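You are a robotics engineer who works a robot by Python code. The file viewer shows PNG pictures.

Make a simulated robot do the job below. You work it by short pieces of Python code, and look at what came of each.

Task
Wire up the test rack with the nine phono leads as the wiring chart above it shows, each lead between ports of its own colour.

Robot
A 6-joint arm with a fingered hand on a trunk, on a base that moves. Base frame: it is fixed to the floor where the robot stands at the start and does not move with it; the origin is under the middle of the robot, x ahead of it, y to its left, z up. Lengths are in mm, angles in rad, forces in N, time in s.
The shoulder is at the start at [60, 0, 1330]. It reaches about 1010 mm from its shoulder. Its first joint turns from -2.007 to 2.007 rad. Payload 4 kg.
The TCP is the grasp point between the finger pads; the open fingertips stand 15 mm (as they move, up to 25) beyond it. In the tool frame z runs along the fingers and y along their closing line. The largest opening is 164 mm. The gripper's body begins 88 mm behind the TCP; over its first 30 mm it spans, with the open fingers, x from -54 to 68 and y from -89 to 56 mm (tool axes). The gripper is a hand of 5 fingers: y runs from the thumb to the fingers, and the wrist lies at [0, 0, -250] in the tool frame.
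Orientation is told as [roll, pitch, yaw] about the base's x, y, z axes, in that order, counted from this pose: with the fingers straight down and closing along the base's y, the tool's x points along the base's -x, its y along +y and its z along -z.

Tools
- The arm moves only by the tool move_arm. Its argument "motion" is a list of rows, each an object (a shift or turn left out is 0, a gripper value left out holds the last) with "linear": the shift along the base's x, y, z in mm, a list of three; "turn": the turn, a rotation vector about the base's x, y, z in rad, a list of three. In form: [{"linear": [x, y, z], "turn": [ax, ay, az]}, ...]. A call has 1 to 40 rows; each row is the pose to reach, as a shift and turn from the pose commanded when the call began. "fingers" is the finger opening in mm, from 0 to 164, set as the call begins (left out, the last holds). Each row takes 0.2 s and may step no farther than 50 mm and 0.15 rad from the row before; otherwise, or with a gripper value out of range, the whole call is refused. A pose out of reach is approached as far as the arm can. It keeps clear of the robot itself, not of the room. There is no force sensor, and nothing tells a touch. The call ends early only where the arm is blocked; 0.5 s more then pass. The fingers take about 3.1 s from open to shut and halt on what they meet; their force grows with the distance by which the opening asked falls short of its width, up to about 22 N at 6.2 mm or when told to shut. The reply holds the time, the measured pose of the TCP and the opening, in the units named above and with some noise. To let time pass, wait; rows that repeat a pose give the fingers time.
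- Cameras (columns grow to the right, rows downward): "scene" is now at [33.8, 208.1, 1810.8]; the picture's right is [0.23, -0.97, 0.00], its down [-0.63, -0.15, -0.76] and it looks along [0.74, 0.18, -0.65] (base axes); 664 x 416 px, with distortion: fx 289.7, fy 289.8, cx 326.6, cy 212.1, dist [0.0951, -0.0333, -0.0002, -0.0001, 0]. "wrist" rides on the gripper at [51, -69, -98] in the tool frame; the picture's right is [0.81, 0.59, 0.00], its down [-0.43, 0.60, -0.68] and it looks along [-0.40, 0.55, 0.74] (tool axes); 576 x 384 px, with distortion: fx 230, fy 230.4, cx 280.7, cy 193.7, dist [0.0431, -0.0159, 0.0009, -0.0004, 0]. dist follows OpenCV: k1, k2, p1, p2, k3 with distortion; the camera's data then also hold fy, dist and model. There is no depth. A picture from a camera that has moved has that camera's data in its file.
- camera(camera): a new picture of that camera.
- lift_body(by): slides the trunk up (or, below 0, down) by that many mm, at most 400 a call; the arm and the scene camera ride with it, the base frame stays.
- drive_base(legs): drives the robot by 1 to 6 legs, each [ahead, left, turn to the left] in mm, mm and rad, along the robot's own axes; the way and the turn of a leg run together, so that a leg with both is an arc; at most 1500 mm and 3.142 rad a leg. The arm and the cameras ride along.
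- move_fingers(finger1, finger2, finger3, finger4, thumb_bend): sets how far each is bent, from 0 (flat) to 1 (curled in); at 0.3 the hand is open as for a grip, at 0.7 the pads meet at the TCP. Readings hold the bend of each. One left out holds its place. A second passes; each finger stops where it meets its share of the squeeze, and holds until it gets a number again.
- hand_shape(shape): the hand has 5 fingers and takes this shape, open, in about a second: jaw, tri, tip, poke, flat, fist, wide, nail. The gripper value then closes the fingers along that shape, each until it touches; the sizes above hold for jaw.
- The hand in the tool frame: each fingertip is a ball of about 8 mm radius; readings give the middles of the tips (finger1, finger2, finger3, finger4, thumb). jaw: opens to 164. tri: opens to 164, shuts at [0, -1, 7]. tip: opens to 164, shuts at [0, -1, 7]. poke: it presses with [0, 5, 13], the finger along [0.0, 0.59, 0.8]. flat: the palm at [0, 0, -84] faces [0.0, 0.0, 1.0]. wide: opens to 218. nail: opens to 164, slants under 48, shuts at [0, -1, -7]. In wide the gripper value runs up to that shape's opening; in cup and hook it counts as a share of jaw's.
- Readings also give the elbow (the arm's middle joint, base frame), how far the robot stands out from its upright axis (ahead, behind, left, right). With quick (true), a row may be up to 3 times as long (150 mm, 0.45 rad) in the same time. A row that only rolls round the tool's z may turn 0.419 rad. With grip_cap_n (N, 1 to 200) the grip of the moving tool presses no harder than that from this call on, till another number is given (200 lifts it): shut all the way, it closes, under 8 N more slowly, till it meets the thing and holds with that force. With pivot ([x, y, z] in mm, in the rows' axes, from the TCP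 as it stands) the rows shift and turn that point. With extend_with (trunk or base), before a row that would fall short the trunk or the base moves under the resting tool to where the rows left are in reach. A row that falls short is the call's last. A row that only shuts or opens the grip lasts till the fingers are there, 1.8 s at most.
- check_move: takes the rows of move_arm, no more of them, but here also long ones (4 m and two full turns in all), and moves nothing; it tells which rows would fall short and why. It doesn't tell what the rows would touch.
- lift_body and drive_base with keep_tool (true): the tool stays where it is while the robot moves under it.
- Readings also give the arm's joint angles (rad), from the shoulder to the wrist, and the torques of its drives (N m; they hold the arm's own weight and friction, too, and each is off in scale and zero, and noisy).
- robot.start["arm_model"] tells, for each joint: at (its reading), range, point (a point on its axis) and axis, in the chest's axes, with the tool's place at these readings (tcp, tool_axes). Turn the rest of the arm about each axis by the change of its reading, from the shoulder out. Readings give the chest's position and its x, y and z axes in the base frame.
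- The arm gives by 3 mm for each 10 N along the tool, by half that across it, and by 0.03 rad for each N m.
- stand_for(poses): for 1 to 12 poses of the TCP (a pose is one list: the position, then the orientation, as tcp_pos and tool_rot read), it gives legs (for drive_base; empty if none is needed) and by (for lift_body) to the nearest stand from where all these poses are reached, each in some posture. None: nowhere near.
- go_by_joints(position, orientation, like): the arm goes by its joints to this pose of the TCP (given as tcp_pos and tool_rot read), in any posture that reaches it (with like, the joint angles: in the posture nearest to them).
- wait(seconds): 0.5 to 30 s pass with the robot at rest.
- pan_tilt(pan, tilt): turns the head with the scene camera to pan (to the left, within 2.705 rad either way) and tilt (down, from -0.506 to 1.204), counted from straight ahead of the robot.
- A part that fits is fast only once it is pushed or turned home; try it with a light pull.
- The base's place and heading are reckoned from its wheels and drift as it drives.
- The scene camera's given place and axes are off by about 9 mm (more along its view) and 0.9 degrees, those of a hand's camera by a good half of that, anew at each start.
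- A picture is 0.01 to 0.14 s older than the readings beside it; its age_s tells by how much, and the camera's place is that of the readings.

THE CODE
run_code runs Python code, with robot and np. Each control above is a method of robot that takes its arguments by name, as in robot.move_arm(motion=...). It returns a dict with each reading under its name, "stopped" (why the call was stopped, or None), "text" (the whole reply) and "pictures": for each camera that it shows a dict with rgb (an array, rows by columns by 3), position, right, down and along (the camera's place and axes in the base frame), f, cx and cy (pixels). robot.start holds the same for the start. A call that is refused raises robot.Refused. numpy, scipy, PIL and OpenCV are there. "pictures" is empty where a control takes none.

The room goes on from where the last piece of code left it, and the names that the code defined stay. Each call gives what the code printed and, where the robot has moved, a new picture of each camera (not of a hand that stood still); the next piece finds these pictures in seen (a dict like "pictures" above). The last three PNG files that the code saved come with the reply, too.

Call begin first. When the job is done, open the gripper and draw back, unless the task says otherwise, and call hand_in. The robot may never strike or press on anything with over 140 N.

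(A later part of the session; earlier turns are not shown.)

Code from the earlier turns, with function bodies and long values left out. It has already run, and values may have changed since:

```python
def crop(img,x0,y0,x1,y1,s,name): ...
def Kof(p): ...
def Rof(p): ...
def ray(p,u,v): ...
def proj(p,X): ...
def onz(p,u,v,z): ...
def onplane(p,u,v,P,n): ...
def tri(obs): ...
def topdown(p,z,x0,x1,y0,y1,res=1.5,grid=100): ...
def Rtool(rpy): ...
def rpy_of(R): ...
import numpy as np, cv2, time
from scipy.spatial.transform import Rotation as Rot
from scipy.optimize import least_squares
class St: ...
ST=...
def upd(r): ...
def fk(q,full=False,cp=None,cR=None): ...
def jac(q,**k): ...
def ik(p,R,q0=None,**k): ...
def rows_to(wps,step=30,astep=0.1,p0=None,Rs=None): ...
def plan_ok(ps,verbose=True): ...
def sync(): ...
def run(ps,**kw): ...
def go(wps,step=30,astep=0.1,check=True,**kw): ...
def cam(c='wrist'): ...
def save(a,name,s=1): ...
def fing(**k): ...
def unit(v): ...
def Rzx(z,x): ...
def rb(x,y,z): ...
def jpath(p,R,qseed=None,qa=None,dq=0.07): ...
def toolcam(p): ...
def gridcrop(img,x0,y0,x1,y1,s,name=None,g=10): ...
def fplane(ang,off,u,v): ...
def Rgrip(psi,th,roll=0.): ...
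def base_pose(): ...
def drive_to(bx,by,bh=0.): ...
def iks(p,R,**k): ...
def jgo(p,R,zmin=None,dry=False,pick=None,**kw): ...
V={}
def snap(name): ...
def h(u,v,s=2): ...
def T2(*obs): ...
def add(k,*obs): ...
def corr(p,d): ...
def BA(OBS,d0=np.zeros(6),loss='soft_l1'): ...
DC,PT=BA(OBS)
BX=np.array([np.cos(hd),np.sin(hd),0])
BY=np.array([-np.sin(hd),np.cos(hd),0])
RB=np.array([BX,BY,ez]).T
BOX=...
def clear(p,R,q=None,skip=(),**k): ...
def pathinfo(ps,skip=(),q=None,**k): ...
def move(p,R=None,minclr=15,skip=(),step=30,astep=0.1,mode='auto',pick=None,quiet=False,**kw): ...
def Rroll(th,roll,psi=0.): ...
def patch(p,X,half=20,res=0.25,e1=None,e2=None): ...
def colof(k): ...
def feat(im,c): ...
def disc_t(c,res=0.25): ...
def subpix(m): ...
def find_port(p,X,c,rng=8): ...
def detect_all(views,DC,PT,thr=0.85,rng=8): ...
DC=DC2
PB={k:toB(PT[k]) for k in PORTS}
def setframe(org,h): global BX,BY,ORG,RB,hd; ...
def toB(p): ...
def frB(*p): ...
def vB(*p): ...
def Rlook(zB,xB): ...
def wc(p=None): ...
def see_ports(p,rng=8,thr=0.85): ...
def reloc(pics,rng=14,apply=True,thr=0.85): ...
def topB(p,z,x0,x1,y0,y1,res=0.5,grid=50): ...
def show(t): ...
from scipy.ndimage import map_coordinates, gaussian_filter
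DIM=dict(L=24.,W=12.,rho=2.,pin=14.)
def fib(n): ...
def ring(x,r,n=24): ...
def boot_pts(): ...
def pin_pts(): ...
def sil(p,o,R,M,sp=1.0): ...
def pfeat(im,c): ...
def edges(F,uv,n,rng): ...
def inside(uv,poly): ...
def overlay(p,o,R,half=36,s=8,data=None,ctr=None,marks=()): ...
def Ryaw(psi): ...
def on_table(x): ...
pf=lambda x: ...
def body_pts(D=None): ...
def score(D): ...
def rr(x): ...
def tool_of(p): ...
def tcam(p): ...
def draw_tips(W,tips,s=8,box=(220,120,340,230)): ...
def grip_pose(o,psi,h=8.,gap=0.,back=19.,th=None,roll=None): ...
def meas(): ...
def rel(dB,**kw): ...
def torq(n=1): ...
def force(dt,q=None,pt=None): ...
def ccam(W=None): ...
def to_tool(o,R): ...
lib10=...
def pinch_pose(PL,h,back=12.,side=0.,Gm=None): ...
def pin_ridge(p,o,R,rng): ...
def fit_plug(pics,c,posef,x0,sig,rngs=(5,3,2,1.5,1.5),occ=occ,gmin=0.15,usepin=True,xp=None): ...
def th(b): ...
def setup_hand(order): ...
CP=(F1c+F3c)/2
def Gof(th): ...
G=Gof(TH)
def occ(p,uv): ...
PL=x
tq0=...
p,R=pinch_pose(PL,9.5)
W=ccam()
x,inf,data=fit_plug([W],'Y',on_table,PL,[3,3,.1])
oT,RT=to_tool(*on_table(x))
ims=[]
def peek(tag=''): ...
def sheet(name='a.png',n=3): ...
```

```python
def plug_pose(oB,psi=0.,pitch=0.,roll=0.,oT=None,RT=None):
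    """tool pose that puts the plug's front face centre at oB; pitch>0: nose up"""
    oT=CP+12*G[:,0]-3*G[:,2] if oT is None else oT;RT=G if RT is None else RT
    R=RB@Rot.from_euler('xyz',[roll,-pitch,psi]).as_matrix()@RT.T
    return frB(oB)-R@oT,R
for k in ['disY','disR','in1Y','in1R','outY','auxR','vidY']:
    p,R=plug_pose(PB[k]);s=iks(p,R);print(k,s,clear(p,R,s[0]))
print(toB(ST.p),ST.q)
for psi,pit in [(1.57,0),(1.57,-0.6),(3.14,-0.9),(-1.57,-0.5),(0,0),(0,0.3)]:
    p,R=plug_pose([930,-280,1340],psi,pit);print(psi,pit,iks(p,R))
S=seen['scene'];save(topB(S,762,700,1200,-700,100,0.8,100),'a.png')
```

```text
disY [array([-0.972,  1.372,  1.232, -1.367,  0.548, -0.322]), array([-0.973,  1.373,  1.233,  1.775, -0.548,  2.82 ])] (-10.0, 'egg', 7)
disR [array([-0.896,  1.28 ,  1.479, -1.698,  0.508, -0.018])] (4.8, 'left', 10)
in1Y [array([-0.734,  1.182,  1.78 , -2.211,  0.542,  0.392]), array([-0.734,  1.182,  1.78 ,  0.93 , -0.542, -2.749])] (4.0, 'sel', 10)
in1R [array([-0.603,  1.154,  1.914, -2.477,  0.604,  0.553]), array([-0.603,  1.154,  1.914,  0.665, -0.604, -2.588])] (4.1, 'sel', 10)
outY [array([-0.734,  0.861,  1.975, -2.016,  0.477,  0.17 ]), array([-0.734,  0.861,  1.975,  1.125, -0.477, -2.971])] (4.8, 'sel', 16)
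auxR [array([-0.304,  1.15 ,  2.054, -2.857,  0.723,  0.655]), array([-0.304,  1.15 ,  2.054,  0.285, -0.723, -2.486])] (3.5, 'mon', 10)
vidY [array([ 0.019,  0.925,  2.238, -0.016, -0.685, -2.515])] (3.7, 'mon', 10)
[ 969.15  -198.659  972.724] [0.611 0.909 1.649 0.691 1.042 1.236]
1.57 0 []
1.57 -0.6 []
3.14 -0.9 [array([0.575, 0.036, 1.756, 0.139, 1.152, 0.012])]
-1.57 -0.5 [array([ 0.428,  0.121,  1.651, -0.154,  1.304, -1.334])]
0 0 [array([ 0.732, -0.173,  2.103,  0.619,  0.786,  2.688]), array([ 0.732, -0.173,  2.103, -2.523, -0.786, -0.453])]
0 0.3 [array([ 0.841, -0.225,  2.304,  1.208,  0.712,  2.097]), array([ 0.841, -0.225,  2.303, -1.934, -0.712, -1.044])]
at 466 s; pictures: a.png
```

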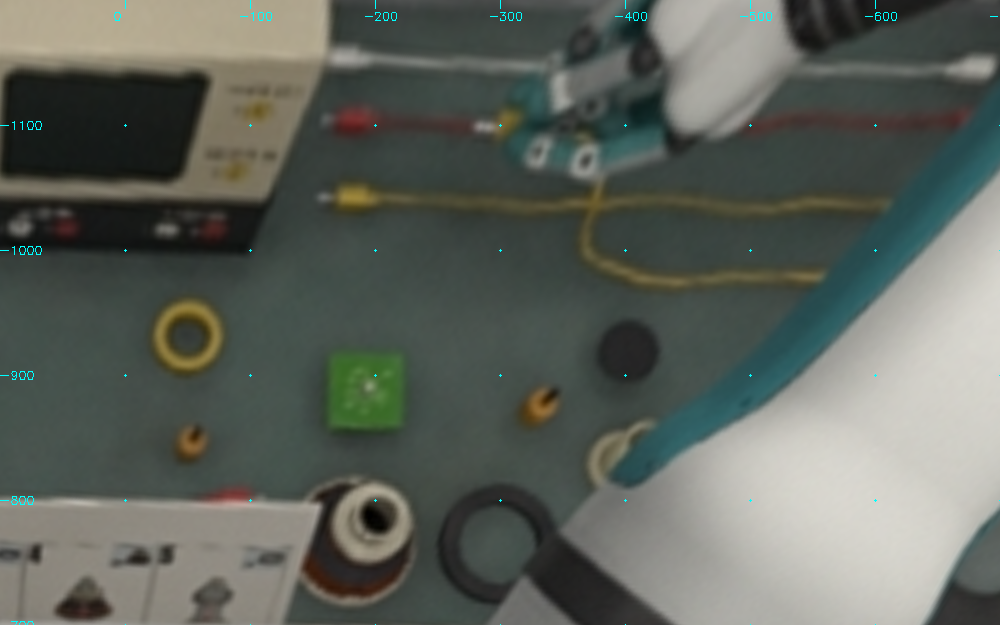

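```python
def smooth(wps,vmax=22,wmax=0.07,p0=None,R0_=None):
    """eased path through waypoints (corners rounded)"""
    ps=rows_to(wps,vmax/8,wmax/8,p0,R0_);ps=[(ST.cmdp if p0 is None else p0,ST.cmdR if R0_ is None else R0_)]+ps
    n=len(ps)-1;v=[];s=0;k=0
    ramp=[1,2,3.2,4.4,5.6,6.8]
    m=max(1,int(np.ceil(n/8+ (5 if n>40 else 2))))
    w=np.minimum(1,np.minimum(np.arange(1,m+1),np.arange(m,0,-1))/6.);w=np.cumsum(w)/w.sum()*n
    P=np.array([p for p,_ in ps]);out=[]
    for s in w:
        i=min(int(s),n-1);f=s-i
        Rr=Rot.from_rotvec(f*Rot.from_matrix(ps[i+1][1]@ps[i][1].T).as_rotvec()).as_matrix()@ps[i][1]
        out.append((P[i]+(P[i+1]-P[i])*f,Rr))
    return out
def travel(wps,minclr=15,skip=(),dry=False,**kw):
    ps=smooth(wps,**kw);inf=pathinfo(ps,skip);print(len(ps),'rows',inf)
    if dry:return
    if inf['clr'][0]<minclr or inf['err']>1 or inf['step']>0.4: raise RuntimeError('refused')
    ok=run(ps)
    if np.abs(ST.q-inf['q']).max()>0.15: print('  ended at q',ST.q,ST.p-ST.cmdp)
    return ok
wps=[plug_pose([975,-280,1120],2.2,-0.6),plug_pose([970,-330,1390],3.14,-0.95)]
travel(wps);ims=[];peek()
upd(robot.pan_tilt(pan=-0.1,tilt=0.8))
sheet()
```

```text
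34 rows {'err': 0.1, 'step': 0.08, 'clr': (47.4, 'tube', 3), 'q': array([ 0.629,  0.173,  1.479,  0.175,  1.259, -0.032])}
 473.2 [16.1 -2.1 11. ] [-2.7 10.1  7.5]
at 475 s; pictures: scene, wrist, a.png
```

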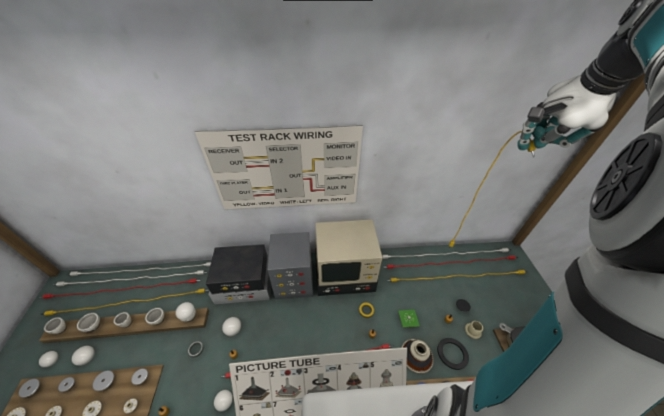

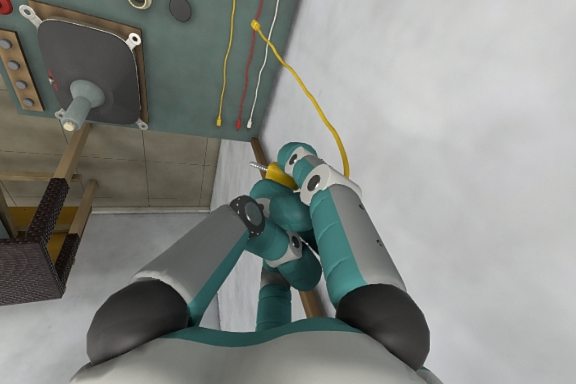

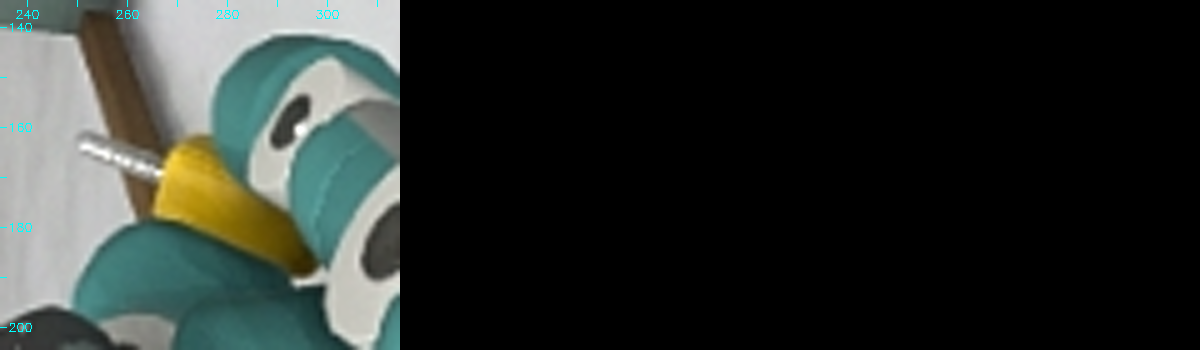

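```python
S=seen['scene'];Wh=seen['wrist']
gridcrop(S['rgb'],195,210,435,340,5,'a.png')
print({k:proj(S,frB(PB[k]))[0].round(1) for k in ['recY','disR','outY','in1R','auxW','tapW','vidOut']})
```

```text
{'recY': array([218.7, 293.4]), 'disR': array([244.8, 301.1]), 'outY': array([273.4, 279.4]), 'in1R': array([297.6, 295.2]), 'auxW': array([322.1, 293.4]), 'tapW': array([352.1, 290.7]), 'vidOut': array([365.4, 268.9])}
at 475 s; pictures: a.png
```

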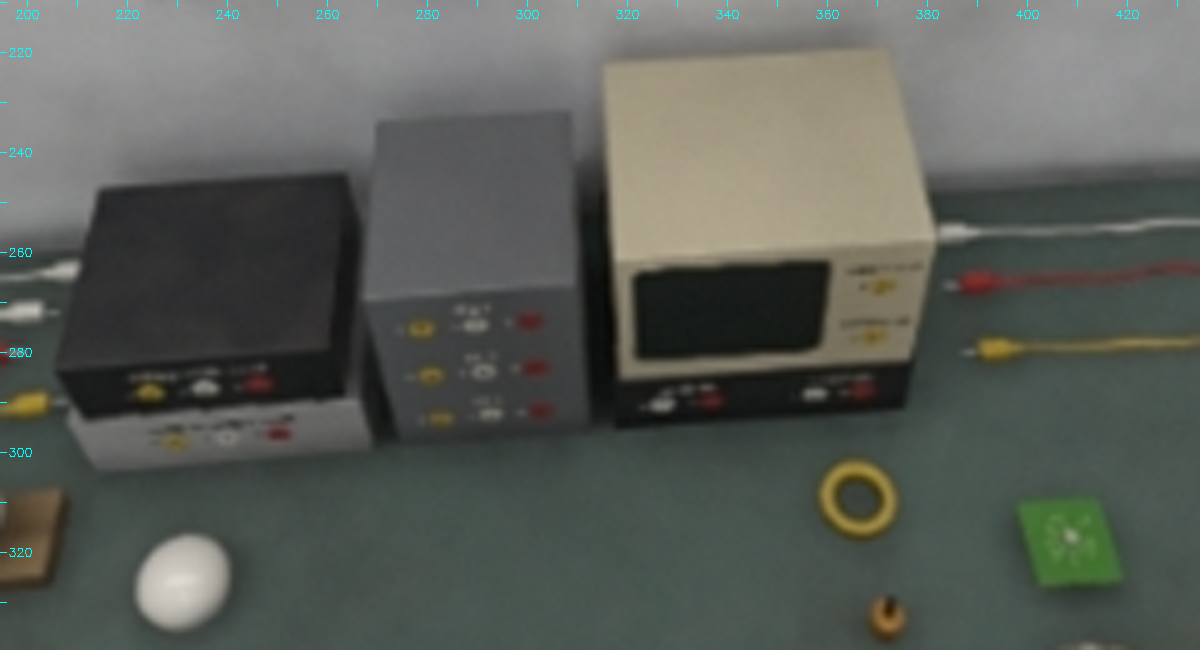

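```python
def g5(x,y,x0=195,y0=210,s=5): return ((x+.5)/s-.5+x0,(y+.5)/s-.5+y0)
pp={'recY':(151,392),'recW':(205,387),'recR':(259,384),'disY':(175,442),'disR':(279,434),'outY':(421,329),'outW':(476,325),'outR':(529,321),'in1Y':(442,418),'in1R':(541,411),'auxW':(662,405),'auxR':(711,401),'tapW':(815,394),'tapR':(863,390),'vidOut':(881,286),'vidY':(873,337)}
X=np.array([frB(PB[k]) for k in pp]);U=np.array([g5(*v) for v in pp.values()])
s=least_squares(lambda d:np.r_[(proj(corr(S,np.r_[d[:3],d[3:]*1e-3]),X)-U).ravel()/0.3,d[:3]/8,d[3:]/15],np.zeros(6))
DS=np.r_[s.x[:3],s.x[3:]*1e-3];print(s.x,np.abs(s.fun[:-6]).mean()*.3)
def sc(): return corr(cam('scene'),DS)
Sc=corr(S,DS);Xb,e=tri([(Sc,452,243),(corr(Wh,DC),256,24)]);print('B',toB(Xb),e,'tcp',toB(ST.p))
# dome: outline rays in earlier views (frame of that time: origin 0)
def Bold(p): 
    h0=0.403;return np.array(p)@np.array([[np.cos(h0),-np.sin(h0),0],[np.sin(h0),np.cos(h0),0],[0,0,1]])
outl=[]
for k in ['q','g0','f','i','c']:
    p=corr(V[k],DC);c=proj(p,PT['eggbig']+[0,0,5])[0].astype(int);m=(p['rgb'].min(2)>0.5*(p['rgb'][np.clip(c[1],0,383),np.clip(c[0],0,575)].min()+70)*0.85).astype(np.uint8)
    n,lab=cv2.connectedComponents(m);l=lab[np.clip(c[1],0,383),np.clip(c[0],0,575)]
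    cn=max(cv2.findContours((lab==l).astype(np.uint8),cv2.RETR_EXTERNAL,cv2.CHAIN_APPROX_NONE)[0],key=len)[:,0]
    cn=cn[(cn[:,0]>1)&(cn[:,1]>1)&(cn[:,0]<574)];print(k,len(cn));outl.append((p,cn[::4].astype(float)))
Sd=fib(1500);Sd=Sd[Sd[:,2]>=0];Sd=np.vstack([Sd,np.c_[ring(0,1,120)[:,1:],np.zeros(120)]])
def dres(x):
    P=np.vstack([x[:3]+Sd*[x[3],x[3],x[4]],np.c_[x[:2]+x[3]*0.95*ring(0,1,120)[:,1:],np.full(120,760.)]])
    return np.concatenate([inside(cn,proj(p,P)) for p,cn in outl])
s=least_squares(dres,np.r_[PT['eggbig'][:2],768,28,28],loss='soft_l1',diff_step=2e-4);print(Bold(s.x[:3]),s.x[3:],np.abs(s.fun).mean())
```

```text
[  1.861   2.515   3.788  -7.884 -23.312 -14.74 ] 0.11929687941597589
B [1047.529 -322.351  963.701] [1.9, 1.9] tcp [ 967.572 -329.612 1405.824]
code63:14: RuntimeWarning: overflow encountered in scalar add
  p=corr(V[k],DC);c=proj(p,PT['eggbig']+[0,0,5])[0].astype(int);m=(p['rgb'].min(2)>0.5*(p['rgb'][np.clip(c[1],0,383),np.clip(c[0],0,575)].min()+70)*0.85).astype(np.uint8)
q 572
g0 585
f 572
i 572
c 572
[1061.216  344.847  971.091] [188.043  88.341] 63.66884148266729
at 475 s; pictures: none, as the robot has not moved
```

```python
outl=[];dbg=[]
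for k in ['q','g0','f','i','c']:
    p=corr(V[k],DC);c=proj(p,PT['eggbig']+[0,0,5])[0].astype(int);f=p['rgb'].astype(float)
    m=((f[...,0]>0.93*f[...,1])&(f[...,2]>0.85*f[...,0])&(f[...,0]>75)).astype(np.uint8);m=cv2.morphologyEx(m,cv2.MORPH_OPEN,np.ones((3,3)))
    n,lab=cv2.connectedComponents(m);l=lab[np.clip(c[1],0,383),np.clip(c[0],0,575)]
    cn=max(cv2.findContours((lab==l).astype(np.uint8),cv2.RETR_EXTERNAL,cv2.CHAIN_APPROX_NONE)[0],key=len)[:,0]
    cn=cn[(cn[:,0]>1)&(cn[:,1]>1)&(cn[:,0]<574)];print(k,len(cn));outl.append((p,cn[::4].astype(float)))
def dpts(x): return np.vstack([x[:3]+Sd*[x[3],x[3],x[4]],np.c_[x[:2]+x[3]*0.95*ring(0,1,120)[:,1:],np.full(120,760.)]])
def dres(x): return np.concatenate([inside(cn,proj(p,dpts(x)))-0.5 for p,cn in outl])
s=least_squares(dres,np.r_[PT['eggbig'][:2],768,28,28],loss='soft_l1',diff_step=3e-4);print(Bold(s.x[:3]),s.x[3:],np.abs(s.fun).mean())
```

```text
q 159
g0 165
f 126
i 148
c 61
[900.218 443.223 770.253] [29.783 25.396] 1.1937097352461727
at 475 s; pictures: none, as the robot has not moved
```

```python
BOX['egg']=((878,420,700),(922,466,797));BOX['egg2']=((870,413,700),(930,473,785))
travel([plug_pose([880,-220,1390],-1.57,-0.6),plug_pose([855,-30,1370],-1.4,-0.45)])
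upd(robot.wait(seconds=3))
Sc=sc();Wh=ccam();ims=[];peek();sheet()
```

```text
37 rows {'err': 15.6, 'step': 0.07, 'clr': (81.6, 'lamp', 'arm'), 'q': array([-0.168, -0.231,  1.953, -0.216,  1.414, -0.912])}
Traceback (most recent call last):
  File "code65", line 3, in <module>
    travel([plug_pose([880,-220,1390],-1.57,-0.6),plug_pose([855,-30,1370],-1.4,-0.45)])
    ~~~~~~^^^^^^^^^^^^^^^^^^^^^^^^^^^^^^^^^^^^^^^^^^^^^^^^^^^^^^^^^^^^^^^^^^^^^^^^^^^^^^
  File "code61", line 18, in travel
    if inf['clr'][0]<minclr or inf['err']>1 or inf['step']>0.4: raise RuntimeError('refused')
                                                                ^^^^^^^^^^^^^^^^^^^^^^^^^^^^^
RuntimeError: refused
at 475 s; pictures: none, as the robot has not moved
```

```python
travel([plug_pose([900,-220,1380],-1.4,-0.55),plug_pose([885,-20,1350],-1.0,-0.25)])
upd(robot.wait(seconds=3))
Sc=sc();Wh=ccam();ims=[];peek();sheet()
```

```text
40 rows {'err': 0.1, 'step': 0.08, 'clr': (84.1, 'lamp', 'arm'), 'q': array([-0.299, -0.245,  2.056, -0.422,  1.243, -1.093])}
 487.2 [16.1 -2.1 11. ] [-2.7 10.1  7.5]
at 488 s; pictures: scene, wrist, a.png
```

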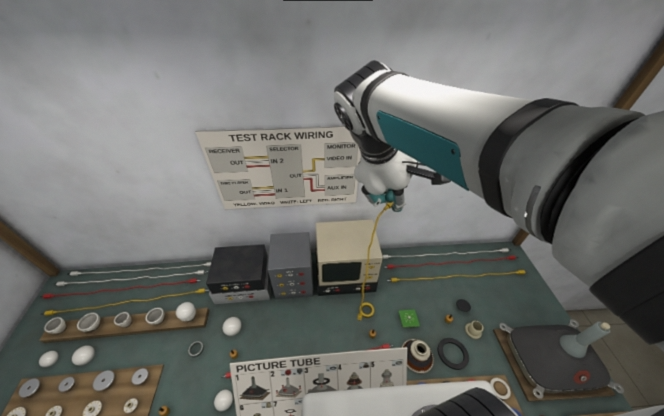

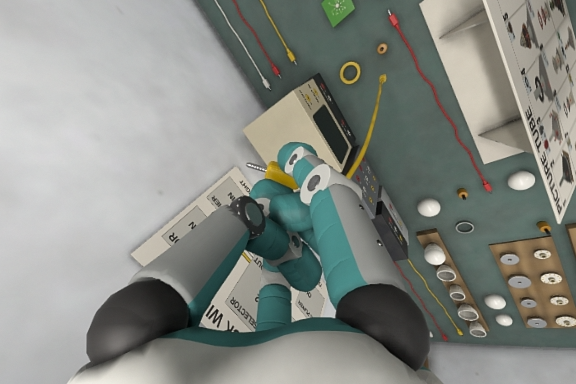

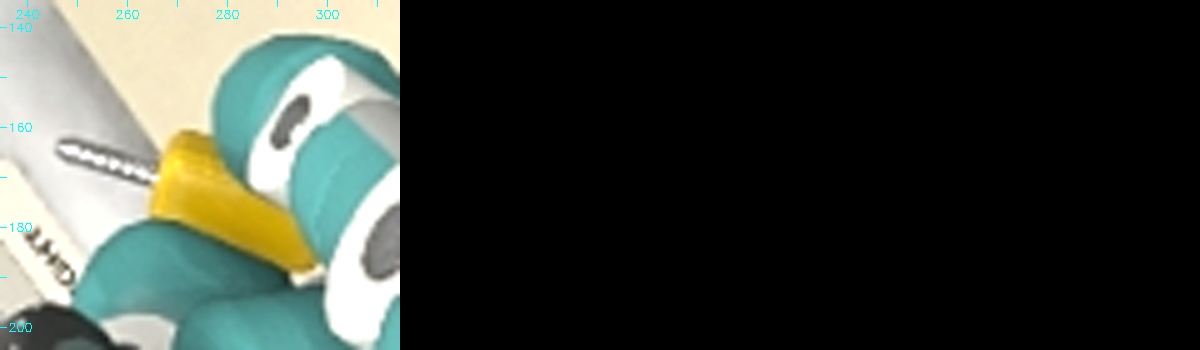

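```python
lib12=r'''
def pin_end(p,o,R):
    """image point where the pin's outline ends, along its projected axis"""
    a,b=proj(p,o+np.array([[4,0,0],[DIM['pin'],0,0]])@R.T);d=unit(b-a);n=np.array([-d[1],d[0]]);L=np.linalg.norm(b-a)
    s=np.arange(0,L+9,.25);t=np.arange(-4.5,4.51,.5);S=a+s[:,None,None]*d+t[None,:,None]*n
    f=np.stack([map_coordinates(p['rgb'][...,k].astype(np.float32),[S[...,1],S[...,0]],order=1,mode='nearest') for k in range(3)],-1)
    w=((t+4.5)/9)[None,:,None];bg=f[:,:2].mean(1,keepdims=True)*(1-w)+f[:,-2:].mean(1,keepdims=True)*w
    e=np.abs(f-bg).mean(2)[:,np.abs(t)<=2].mean(1);lv=np.median(e[s<L*.5]);k=np.where((e<lv*.45)&(s>L*.4))[0]
    if len(k)==0 or lv<8:return None
    return a+s[k[0]]*d,d
def hand_pose(x,tips=None):
    tips=ST.tips if tips is None else tips
    c=(tips[0]+tips[2])/2;R=G@Rot.from_euler('zyx',[x[4],-x[3],x[5]]).as_matrix()
    return c+R@x[:3],R
def inhand(W,c,x0=(12,0,-2,0,0,0),sig=(5,0.5,2,.5,.15,.3),tip=None,rngs=(6,4,2.5,1.5,1.5)):
    T=tcam(W);tips=W.get('tips',ST.tips);T['tips']=tips;pf=lambda x:hand_pose(x,tips);xp=np.array([12,0,-2,0,0,0.])
    x,inf,data=fit_plug([T],c,pf,x0,sig,rngs=rngs,xp=xp,endpt=True if tip is None else tip)
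    o,R=pf(x);return x,o,R,inf,T,data[0]
'''
exec(lib12)
src=lib10[lib10.index('def fit_plug'):]
src=src.replace("usepin=True,xp=None)","usepin=True,xp=None,endpt=None)").replace("occ=occ,gmin","occ=lambda p,uv:occ(p,uv),gmin")
src=src.replace("        def res(x):","        pe=pin_end(pics[0],o,R) if endpt is True else None\n        def res(x):")
src=src.replace("            return np.concatenate(r+[(x-xp)/sig*.5])","""            if pe is not None: r+=[np.full(8,(proj(pics[0],o+(DIM['pin']-.4)*R[:,0])[0]-pe[0])@pe[1])]
            elif endpt is not None and endpt is not True: r+=[np.tile(proj(pics[0],o+(DIM['pin']-.4)*R[:,0])[0]-endpt,8)]
            return np.concatenate(r+[(x-xp)/sig*.5])""")
exec(src);FITSRC=src
W=cam();out=[]
for pit in (0.3,0.6):
    x,o,R,inf,T,data=inhand(W,'Y',x0=(12,0,-2,pit,0,0));print(x,inf);out.append(overlay(T,o,R,half=32,data=data))
save(np.hstack(out),'a.png')
Xb,e=tri([(Sc,359.5,317),(Wh,383,78)]);print('B',toB(Xb),e)
```

```text
[14.018 -0.173 -2.252  0.524  0.062  0.163] {'n': 20, 'inl': 20, 'med': 0.25, 'pin': 13, 'po': np.float64(0.13)}
[14.047 -0.18  -2.434  0.508  0.077  0.169] {'n': 22, 'inl': 22, 'med': 0.23, 'pin': 13, 'po': np.float64(0.14)}
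B [849.476  19.515 874.261] [2.0, 2.0]
at 488 s; pictures: a.png
```

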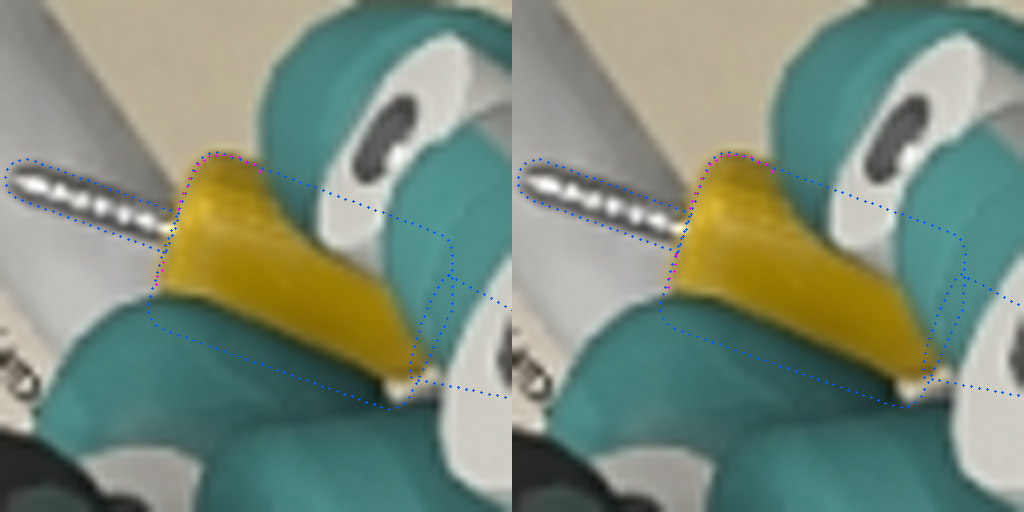

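```python
travel([plug_pose([885,10,1265],-1.0,-0.25),plug_pose([890,70,1225],-0.9,-0.2),plug_pose([905,210,1090],-0.5,-0.1)],vmax=16)
Sa=sc()
travel([plug_pose([935,320,900],0,0),plug_pose([950,330,810],0,0)],vmax=16,minclr=10)
Sb=sc()
save(np.hstack([topB(Sa,765,700,1050,-100,550,1,100),topB(Sb,765,700,1050,-100,550,1,100)]),'a.png')
```

```text
28 rows {'err': 0.1, 'step': 0.04, 'clr': (123.0, 'lamp', 'arm'), 'q': array([-0.814,  0.349,  2.165, -0.927,  0.701, -0.448])}
25 rows {'err': 0.0, 'step': 0.07, 'clr': (1.0, 'sign', 3), 'q': array([-0.88 ,  1.163,  1.756, -1.985,  0.545,  0.296])}
Traceback (most recent call last):
  File "code68", line 4, in <module>
    travel([plug_pose([935,320,900],0,0),plug_pose([950,330,810],0,0)],vmax=16,minclr=10)
    ~~~~~~^^^^^^^^^^^^^^^^^^^^^^^^^^^^^^^^^^^^^^^^^^^^^^^^^^^^^^^^^^^^^^^^^^^^^^^^^^^^^^^
  File "code61", line 18, in travel
    if inf['clr'][0]<minclr or inf['err']>1 or inf['step']>0.4: raise RuntimeError('refused')
                                                                ^^^^^^^^^^^^^^^^^^^^^^^^^^^^^
RuntimeError: refused
at 494 s; pictures: scene, wrist
```

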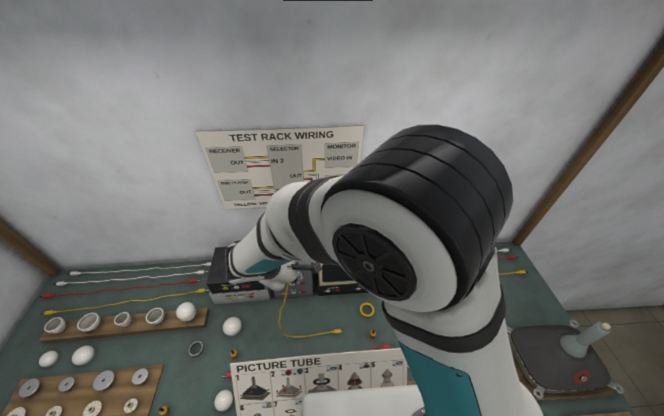

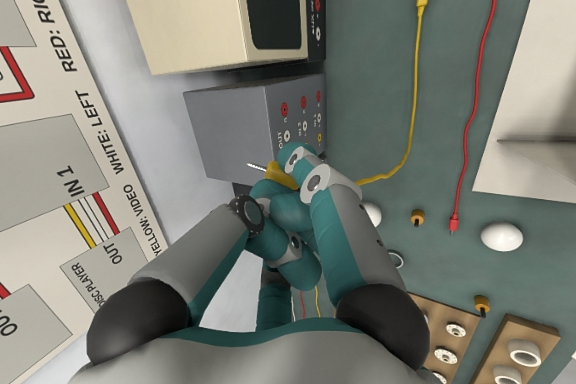

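```python
travel([plug_pose([950,310,900],-0.5,0),plug_pose([955,320,795],-0.5,0)],vmax=16,minclr=10)
tq0=torq(2);ims=[];PL=np.array([955,320,-0.5]);out=[]
for hh in (24,18,14.5):
    p,R=pinch_pose(PL,hh);go([(p,R)],step=5);F=force(torq(1)-tq0)
    x,o,R,inf,T,data=inhand(cam(),'Y',x0=x);print(hh,F.round(1),x,inf);out.append(overlay(T,o,R,half=30,s=7,data=data))
    if F[2]>2:break
save(np.hstack(out),'a.png')
```

```text
26 rows {'err': 0.0, 'step': 0.05, 'clr': (27.7, 'left', 10), 'q': array([-0.926,  1.28 ,  1.477, -1.233,  0.701,  0.016])}
24 [ 0.3 -0.1 -0.4] [13.258 -0.062 -3.038  0.682 -0.032  0.245] {'n': 21, 'inl': 18, 'med': 0.2, 'pin': 13, 'po': np.float64(0.08)}
18 [ 0.6 -0.1 -0.2] [13.199 -0.078 -3.129  0.692 -0.025  0.308] {'n': 22, 'inl': 18, 'med': 0.28, 'pin': 13, 'po': np.float64(0.07)}
14.5 [ 1.5 -0.   1.4] [12.181 -0.244 -2.235  0.924 -0.031  0.484] {'n': 22, 'inl': 18, 'med': 0.44, 'pin': 13, 'po': np.float64(0.13)}
at 505 s; pictures: scene, wrist, a.png
```

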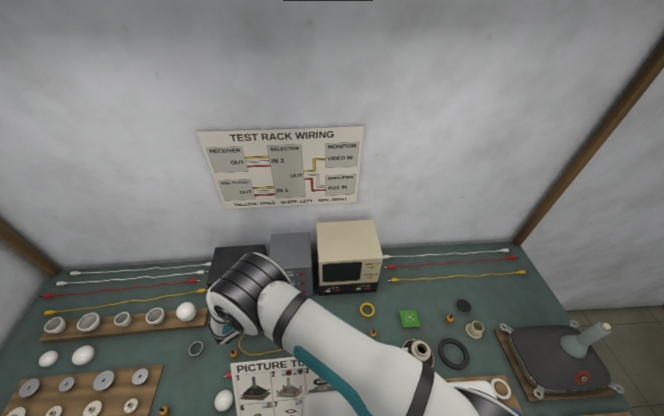

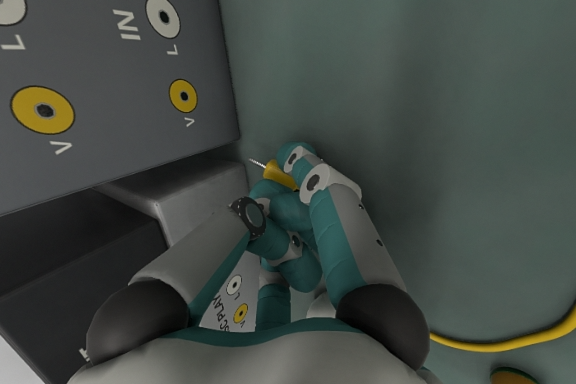

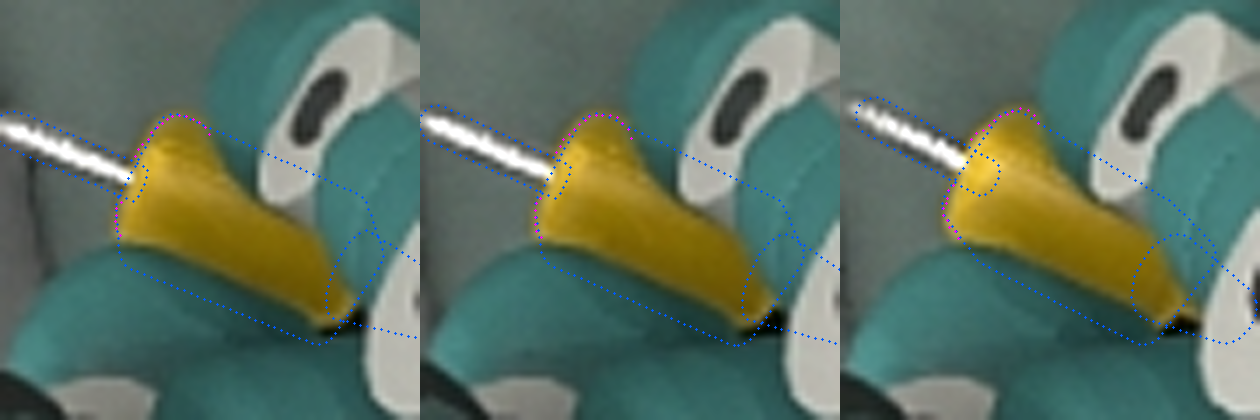

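```python
out=[]
for hh in (13,12,11,18,30):
    p,R=pinch_pose(PL,hh);go([(p,R)],step=5);F=force(torq(1)-tq0)
    x,o,R,inf,T,data=inhand(cam(),'Y',x0=(12,0,-2,0.05,0,0));print(hh,F.round(1),x,inf,ST.tips[[0,2]].ravel());out.append(overlay(T,o,R,half=30,s=7,data=data,ctr=(270,168)))
ims=out;sheet()
```

```text
13 [-0.4  0.5  3.1] [20.151 -0.154 -2.708 -0.271  0.412 -0.136] {'n': 22, 'inl': 20, 'med': 0.23, 'pin': 11, 'po': np.float64(-0.09)} [14.9 -3.7 12.  -3.1  8.6  5.7]
12 [ 0.4 -0.4  2.1] [14.949 -0.013 -2.021 -0.117 -0.019 -0.269] {'n': 11, 'inl': 11, 'med': 0.17, 'pin': 0, 'po': np.float64(0.0)} [10.7 -2.2  9.8 -3.5 11.7  7.2]
11 [-0.4  0.2  3.1] [13.837 -0.069 -2.967 -0.209  0.042 -0.186] {'n': 14, 'inl': 14, 'med': 0.15, 'pin': 0, 'po': np.float64(0.0)} [10.6 -1.9 10.6 -5.9  7.3  8.5]
18 [0.  0.1 0.2] [12.282 -0.137 -3.891  0.351 -0.065 -0.097] {'n': 17, 'inl': 15, 'med': 0.17, 'pin': 0, 'po': np.float64(0.0)} [15.7  2.8 11.2 -2.3  9.9  8.6]
30 [-0.3  0.   0. ] [12.218 -0.113 -3.567  0.329 -0.046 -0.125] {'n': 14, 'inl': 14, 'med': 0.09, 'pin': 0, 'po': np.float64(0.0)} [15.7  2.8 11.2 -2.3  9.9  8.6]
at 513 s; pictures: scene, wrist, a.png
```

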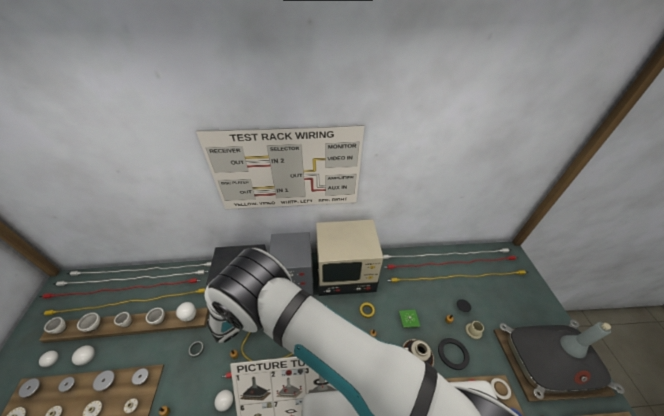

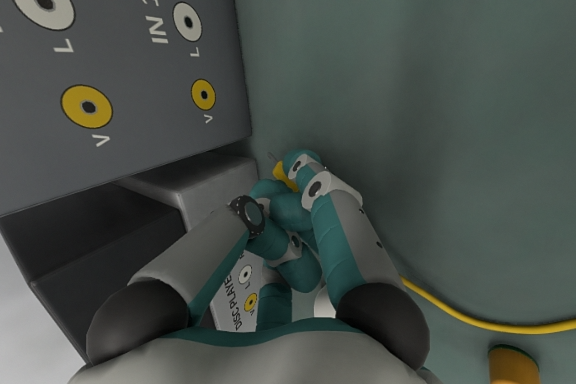

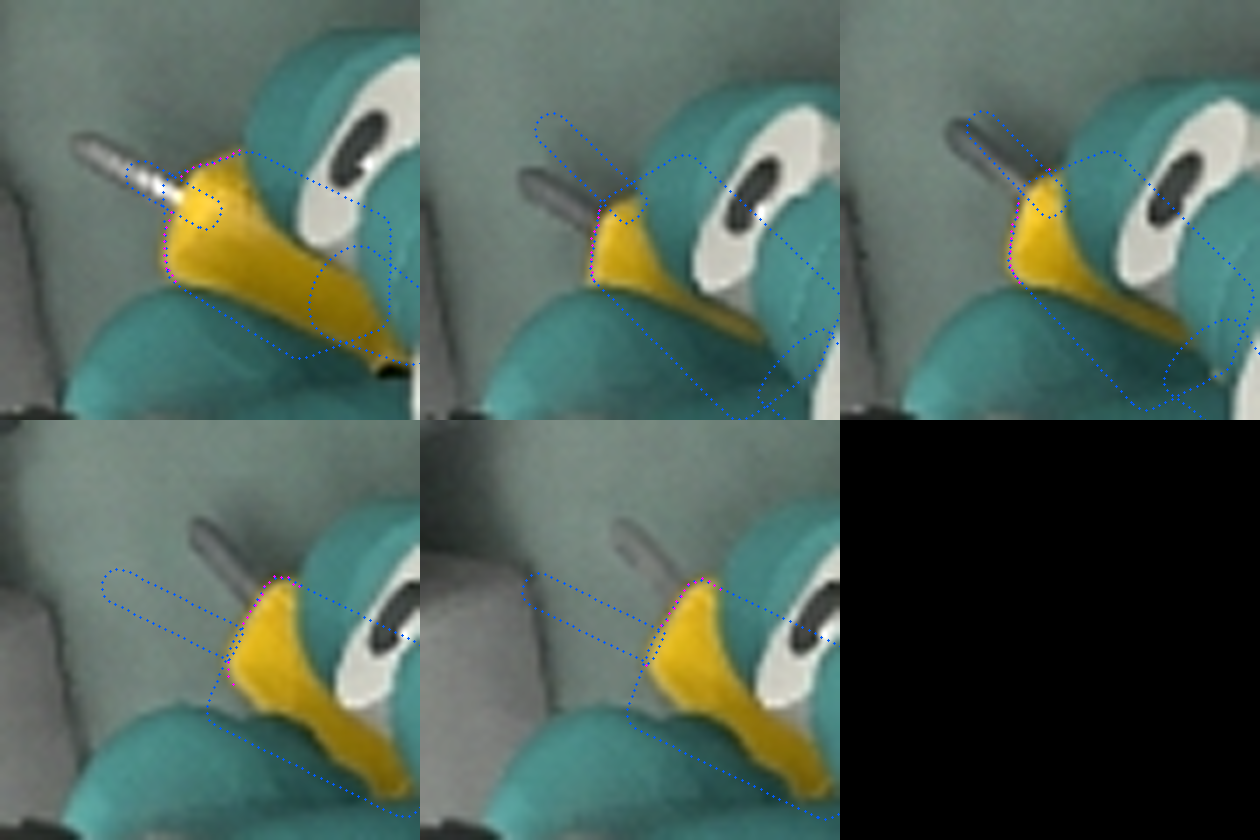

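```python
p,R=pinch_pose(PL,14);go([(p,R)],step=5);print(force(torq(1)-tq0))
fing(finger1=0.665,finger3=0.665);fing(finger1=0.64,finger3=0.64);show('open')
p,R=pinch_pose(PL,26,back=30);go([(pinch_pose(PL,26)),(p,R)],step=8)
lib13=r'''
def samp(p,S): return np.stack([map_coordinates(p['rgb'][...,k].astype(np.float32),[S[...,1],S[...,0]],order=1,mode='nearest') for k in range(3)],-1)
def pin_ridge(p,o,R,rng):
    xs=np.arange(4,DIM['pin']-2,0.65);X=np.c_[xs,0*xs,0*xs];uv=proj(p,o+X@R.T)
    d=unit(uv[-1]-uv[0]);n=np.array([-d[1],d[0]]);w=1.65*p['f']/((o-p['position'])@p['along'])
    hw=int(round(w*4));ob=hw+5;t=np.arange(-int(rng*4)-ob-3,int(rng*4)+ob+4)*.25
    f=sum(samp(p,uv[:,None]+t[None,:,None]*n+k*d) for k in(-1,0,1))/3
    js=np.arange(ob+3,len(t)-ob-3);sc_=[]
    for j in js:
        L=f[:,j-ob-2:j-ob+1].mean(1,keepdims=True);Rr=f[:,j+ob:j+ob+3].mean(1,keepdims=True);m=f[:,j-hw:j+hw+1]
        dv=lambda b:np.abs(m-b).mean(2)+np.abs((m-b)[...,0]-(m-b)[...,1])
        e=np.minimum(np.minimum(dv(L),dv(Rr)),28);sc_.append(e.mean(1)-0.3*np.minimum(np.abs(L-Rr).mean(2)[:,0],20))
    g=gaussian_filter(np.array(sc_).T,(0,1.5));j=g.argmax(1);b=g.max(1)
    wt=np.maximum(g-(b[:,None]-3),0);off=(wt*t[js]).sum(1)/wt.sum(1)
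    ok=(b>5)&(j>0)&(j<len(js)-1)
    return X[ok],(uv+off[:,None]*n)[ok],n
def find_plug(W,c,guess,dxy=14,dpsi=0.6,**k):
    """coarse search of a plug on the bench, then the outline fit"""
    F=gaussian_filter(pfeat(W['rgb'],c),0.8);best=[];M=body_pts()
    for psi in guess[2]+np.arange(-dpsi,dpsi+.01,0.15):
        o,R=on_table([guess[0],guess[1],psi]);X,uv,n=sil(W,o,R,M,2.0);kp=inside(uv,proj(W,o+boot_pts()@R.T))<-1;X,uv,n=X[kp],uv[kp],n[kp]
        Xb=np.array([[x,0,0] for x in(-26,-28,-30,-32,-36,-40)]);Xf=np.array([[x,y,0] for x in(4,7,10) for y in(-5,5)])
        g=np.arange(-dxy,dxy+.1,1.5);D=np.array([vB(a,b,0) for a in g for b in g])
        def val(P,sh=0):
            u=proj(W,(o+P@R.T+D[:,None]).reshape(-1,3)).reshape(len(D),-1,2)+sh;return map_coordinates(F,[u[...,1],u[...,0]],order=1,mode='nearest')
        s=(val(X,-1.5*n)-val(X,1.5*n)).mean(1)+0.3*(val(Xb).mean(1)-val(Xf).mean(1));i=s.argmax()
        best.append((s[i],guess[0]+D[i]@BX,guess[1]+D[i]@BY,psi))
    b=max(best);x,inf,data=fit_plug([W],c,on_table,b[1:],[10,10,.4],rngs=(3,2,1.5,1.5),**k);inf['s']=round(float(b[0]),2)
    return x,inf,data[0]
'''
exec(lib13)
W=ccam();x,inf,data=find_plug(W,'Y',PL);print(x,inf)
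save(overlay(W,*on_table(x),half=45,data=data),'a.png')
```

```text
[2.549 0.737 3.006]
open [0.65, 0.8, 0.64, 0.9, 1.0] [[19.2, -5.8, 5.9], [-3.4, -5.1, -9.3], [-11.8, 16.0, 7.0], [17.1, 4.0, -28.1], [0.3, 30.3, -45.2]]
[955.836 316.027  -0.796] {'n': 60, 'inl': 52, 'med': 0.24, 'pin': 10, 'po': np.float64(-0.17), 's': 0.71}
at 519 s; pictures: scene, wrist, a.png
```

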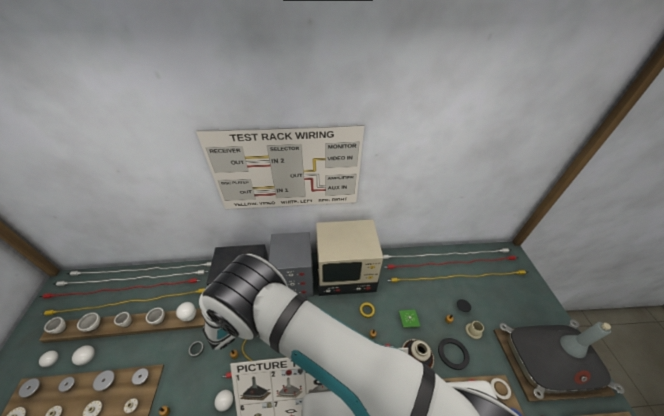

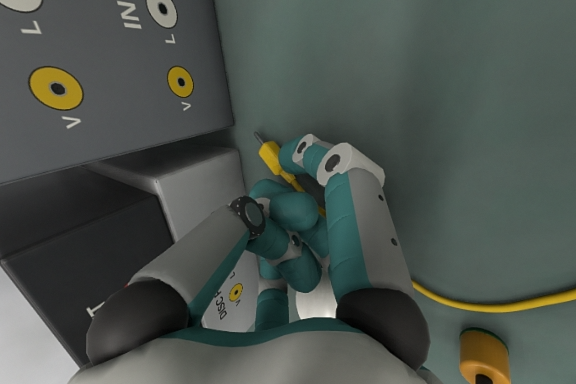

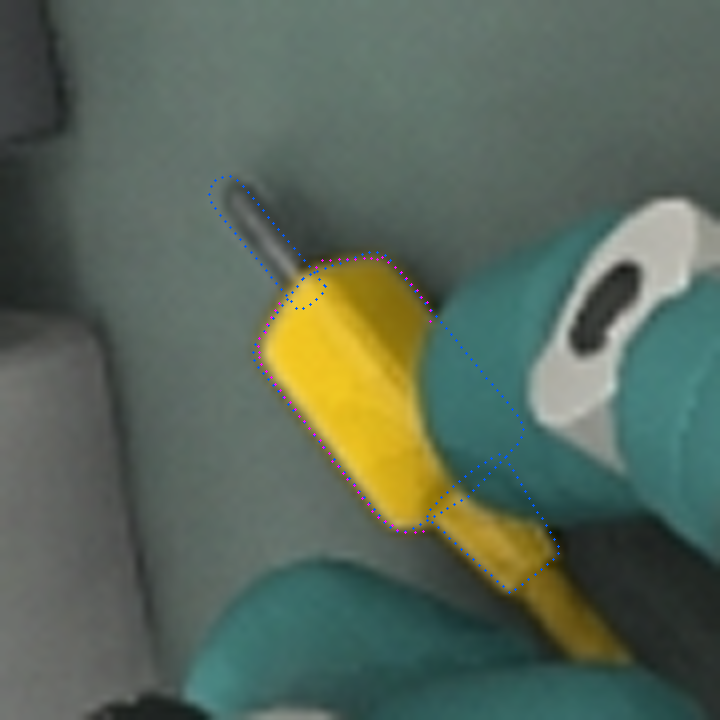

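```python
PL=x.copy();BACK=14.
def descend(PL,back=BACK,hs=(16,12,11,10.4,9.8,9.2,8.6,8.0),thr=0.5):
    global tq0
    for hh in hs:
        go([pinch_pose(PL,hh,back)],step=8);t=torq(1)
        if hh==hs[0]:tq0=(t+torq(1))/2
        F=force(t-tq0)
        if F[2]>thr and hh!=hs[0]:break
    print('touch at',hh,F.round(1));return hh
move(*pinch_pose(PL,24,BACK),skip=('table',),minclr=8)
fing(finger1=0.65,finger3=0.65)
hh=descend(PL)
ims=[]
def watch(tag,x0=(14,0,-3,0.0,0,0)):
    global xh,oT,RT
    xh,oT,RT,inf,T,data=inhand(cam(),COL,x0=x0);print(tag,'F',force(ST.tq-tq0).round(1),'x',xh.round(2),'tip',((oT+14*RT[:,0]-CP)@G).round(1),inf,ST.tips[[0,2]].ravel(),round(np.linalg.norm(ST.tips[0]-ST.tips[2]),1))
    ims.append(overlay(T,oT,RT,half=30,s=6,data=data,ctr=(270,168)))
COL='Y'
watch('down')
fing(finger1=0.665,finger3=0.665);watch('.665')
fing(finger1=0.678,finger3=0.678);watch('.678')
rel([0,0,4]);torq();watch('up4')
rel([0,0,20],step=8);torq();watch('up24')
fing(finger1=0.686,finger3=0.686);watch('.686')
sheet()
```

```text
move [945.8 326.3 791.9] {'err': 0.0, 'step': 0.12, 'clr': (20.5, 'sign', 'arm'), 'q': array([-0.925,  1.391,  1.243, -0.919,  0.87 , -0.049])}
touch at 9.8 [ 0.6 -0.3  0.7]
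down F [ 0.6 -0.3  0.7] x [18.06  0.13  0.95 -0.47  0.11  0.02] tip [ 26.7   3.2 -14.3] {'n': 22, 'inl': 19, 'med': 0.17, 'pin': 9, 'po': np.float64(0.08)} [17.9 -4.6  5.6 -9.2 14.7  6. ] 33.3
.665 F [ 0.1 -0.1  0.5] x [17.63  0.18  1.52 -0.52  0.09  0.06] tip [ 26.9   3.4 -15.1] {'n': 20, 'inl': 18, 'med': 0.23, 'pin': 8, 'po': np.float64(0.08)} [16.5 -4.4  7.1 -8.8 13.9  6. ] 31.2
.678 F [ 0.  -0.3  0.7] x [16.93 -0.01 -1.15 -0.5   0.07  0.1 ] tip [ 26.6   7.4 -15.1] {'n': 10, 'inl': 10, 'med': 0.15, 'pin': 11, 'po': np.float64(0.1)} [ 10.1  -2.8   6.5 -10.9  13.7   5.9] 26.7
up4 F [-0.2  0.2  0.2] x [15.95 -0.09 -3.21 -0.36 -0.   -0.17] tip [ 27.3  -1.8 -12.9] {'n': 12, 'inl': 12, 'med': 0.14, 'pin': 0, 'po': np.float64(0.0)} [12.6 -5.   6.3 -8.7 12.3  6.6] 27.4
up24 F [-0.3  0.1  0.1] x [12.  0. -2.  0.  0.  0.] tip [25.8 -0.3 -2.6] {'n': 0, 'inl': 0, 'med': -1, 'pin': 0, 'po': np.float64(0.0)} [14.4 -4.5  6.8 -7.9 12.4  6.9] 28.0
.686 F [-0.4  0.2  0.2] x [12.  0. -2.  0. -0. -0.] tip [26.5  0.1 -1.9] {'n': 0, 'inl': 0, 'med': -1, 'pin': 0, 'po': np.float64(0.0)} [11.6 -3.4  6.9 -7.  10.1  6.6] 23.0
at 534 s; pictures: scene, wrist, a.png
```

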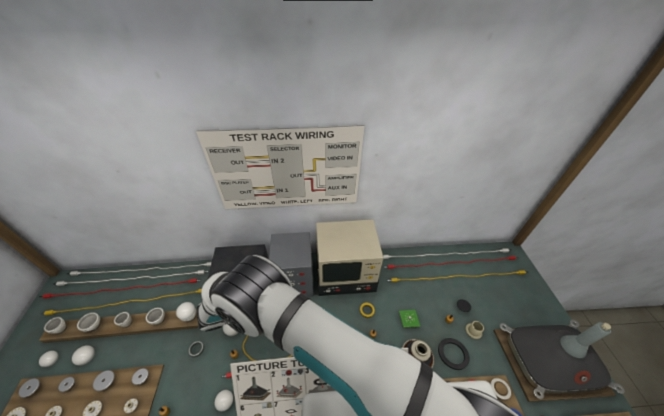

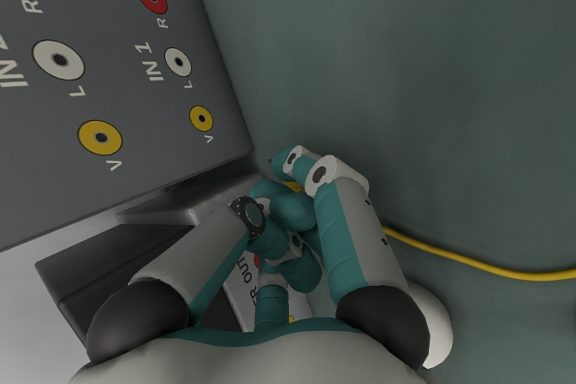

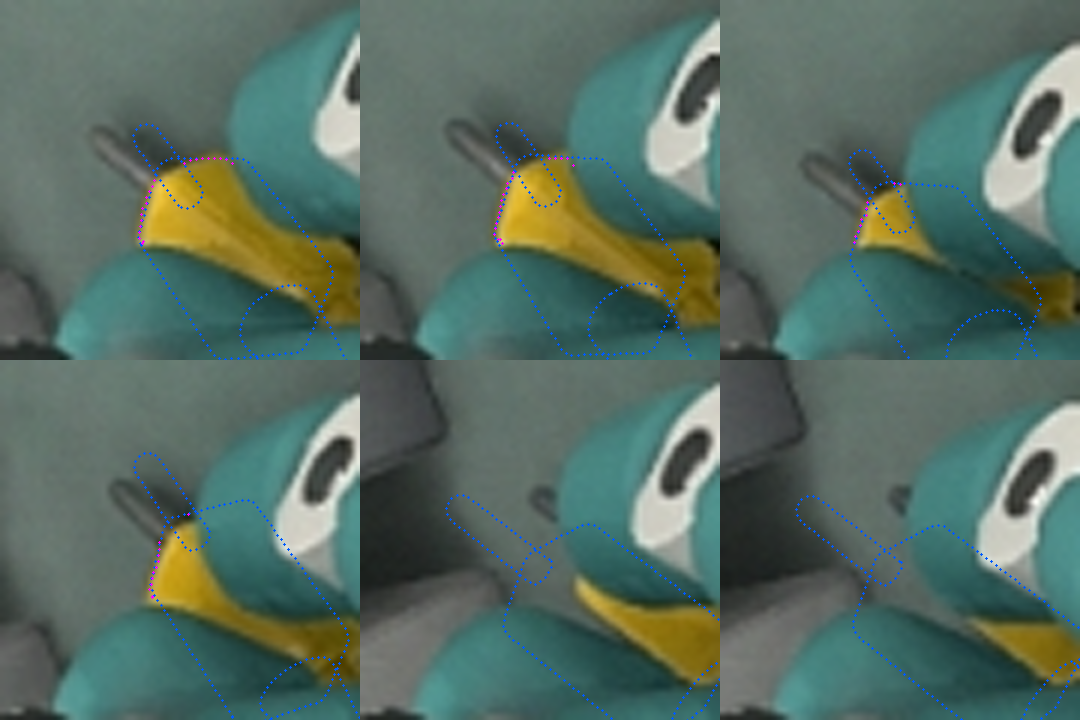

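```python
fing(finger1=0.65,finger3=0.65)
go([pinch_pose(PL,26,back=32)],step=8)
W=ccam();f=W['rgb'].astype(float)
u,v=proj(W,on_table(PL)[0])[0].astype(int);sub=f[v-25:v+15,u-28:u+12]
a=np.clip((sub[...,0]/sub[...,1]-0.7)/0.5*255,0,255).astype(np.uint8)
save(np.hstack([cv2.resize(np.clip(sub*1.6,0,255).astype(np.uint8),None,fx=14,fy=14,interpolation=cv2.INTER_NEAREST),cv2.resize(np.dstack([a]*3),None,fx=14,fy=14,interpolation=cv2.INTER_NEAREST)]),'a.png')
print(sub[5,5],sub[35,3])
```

```text
[69. 81. 76.] [48. 54. 51.]
at 536 s; pictures: scene, wrist, a.png
```

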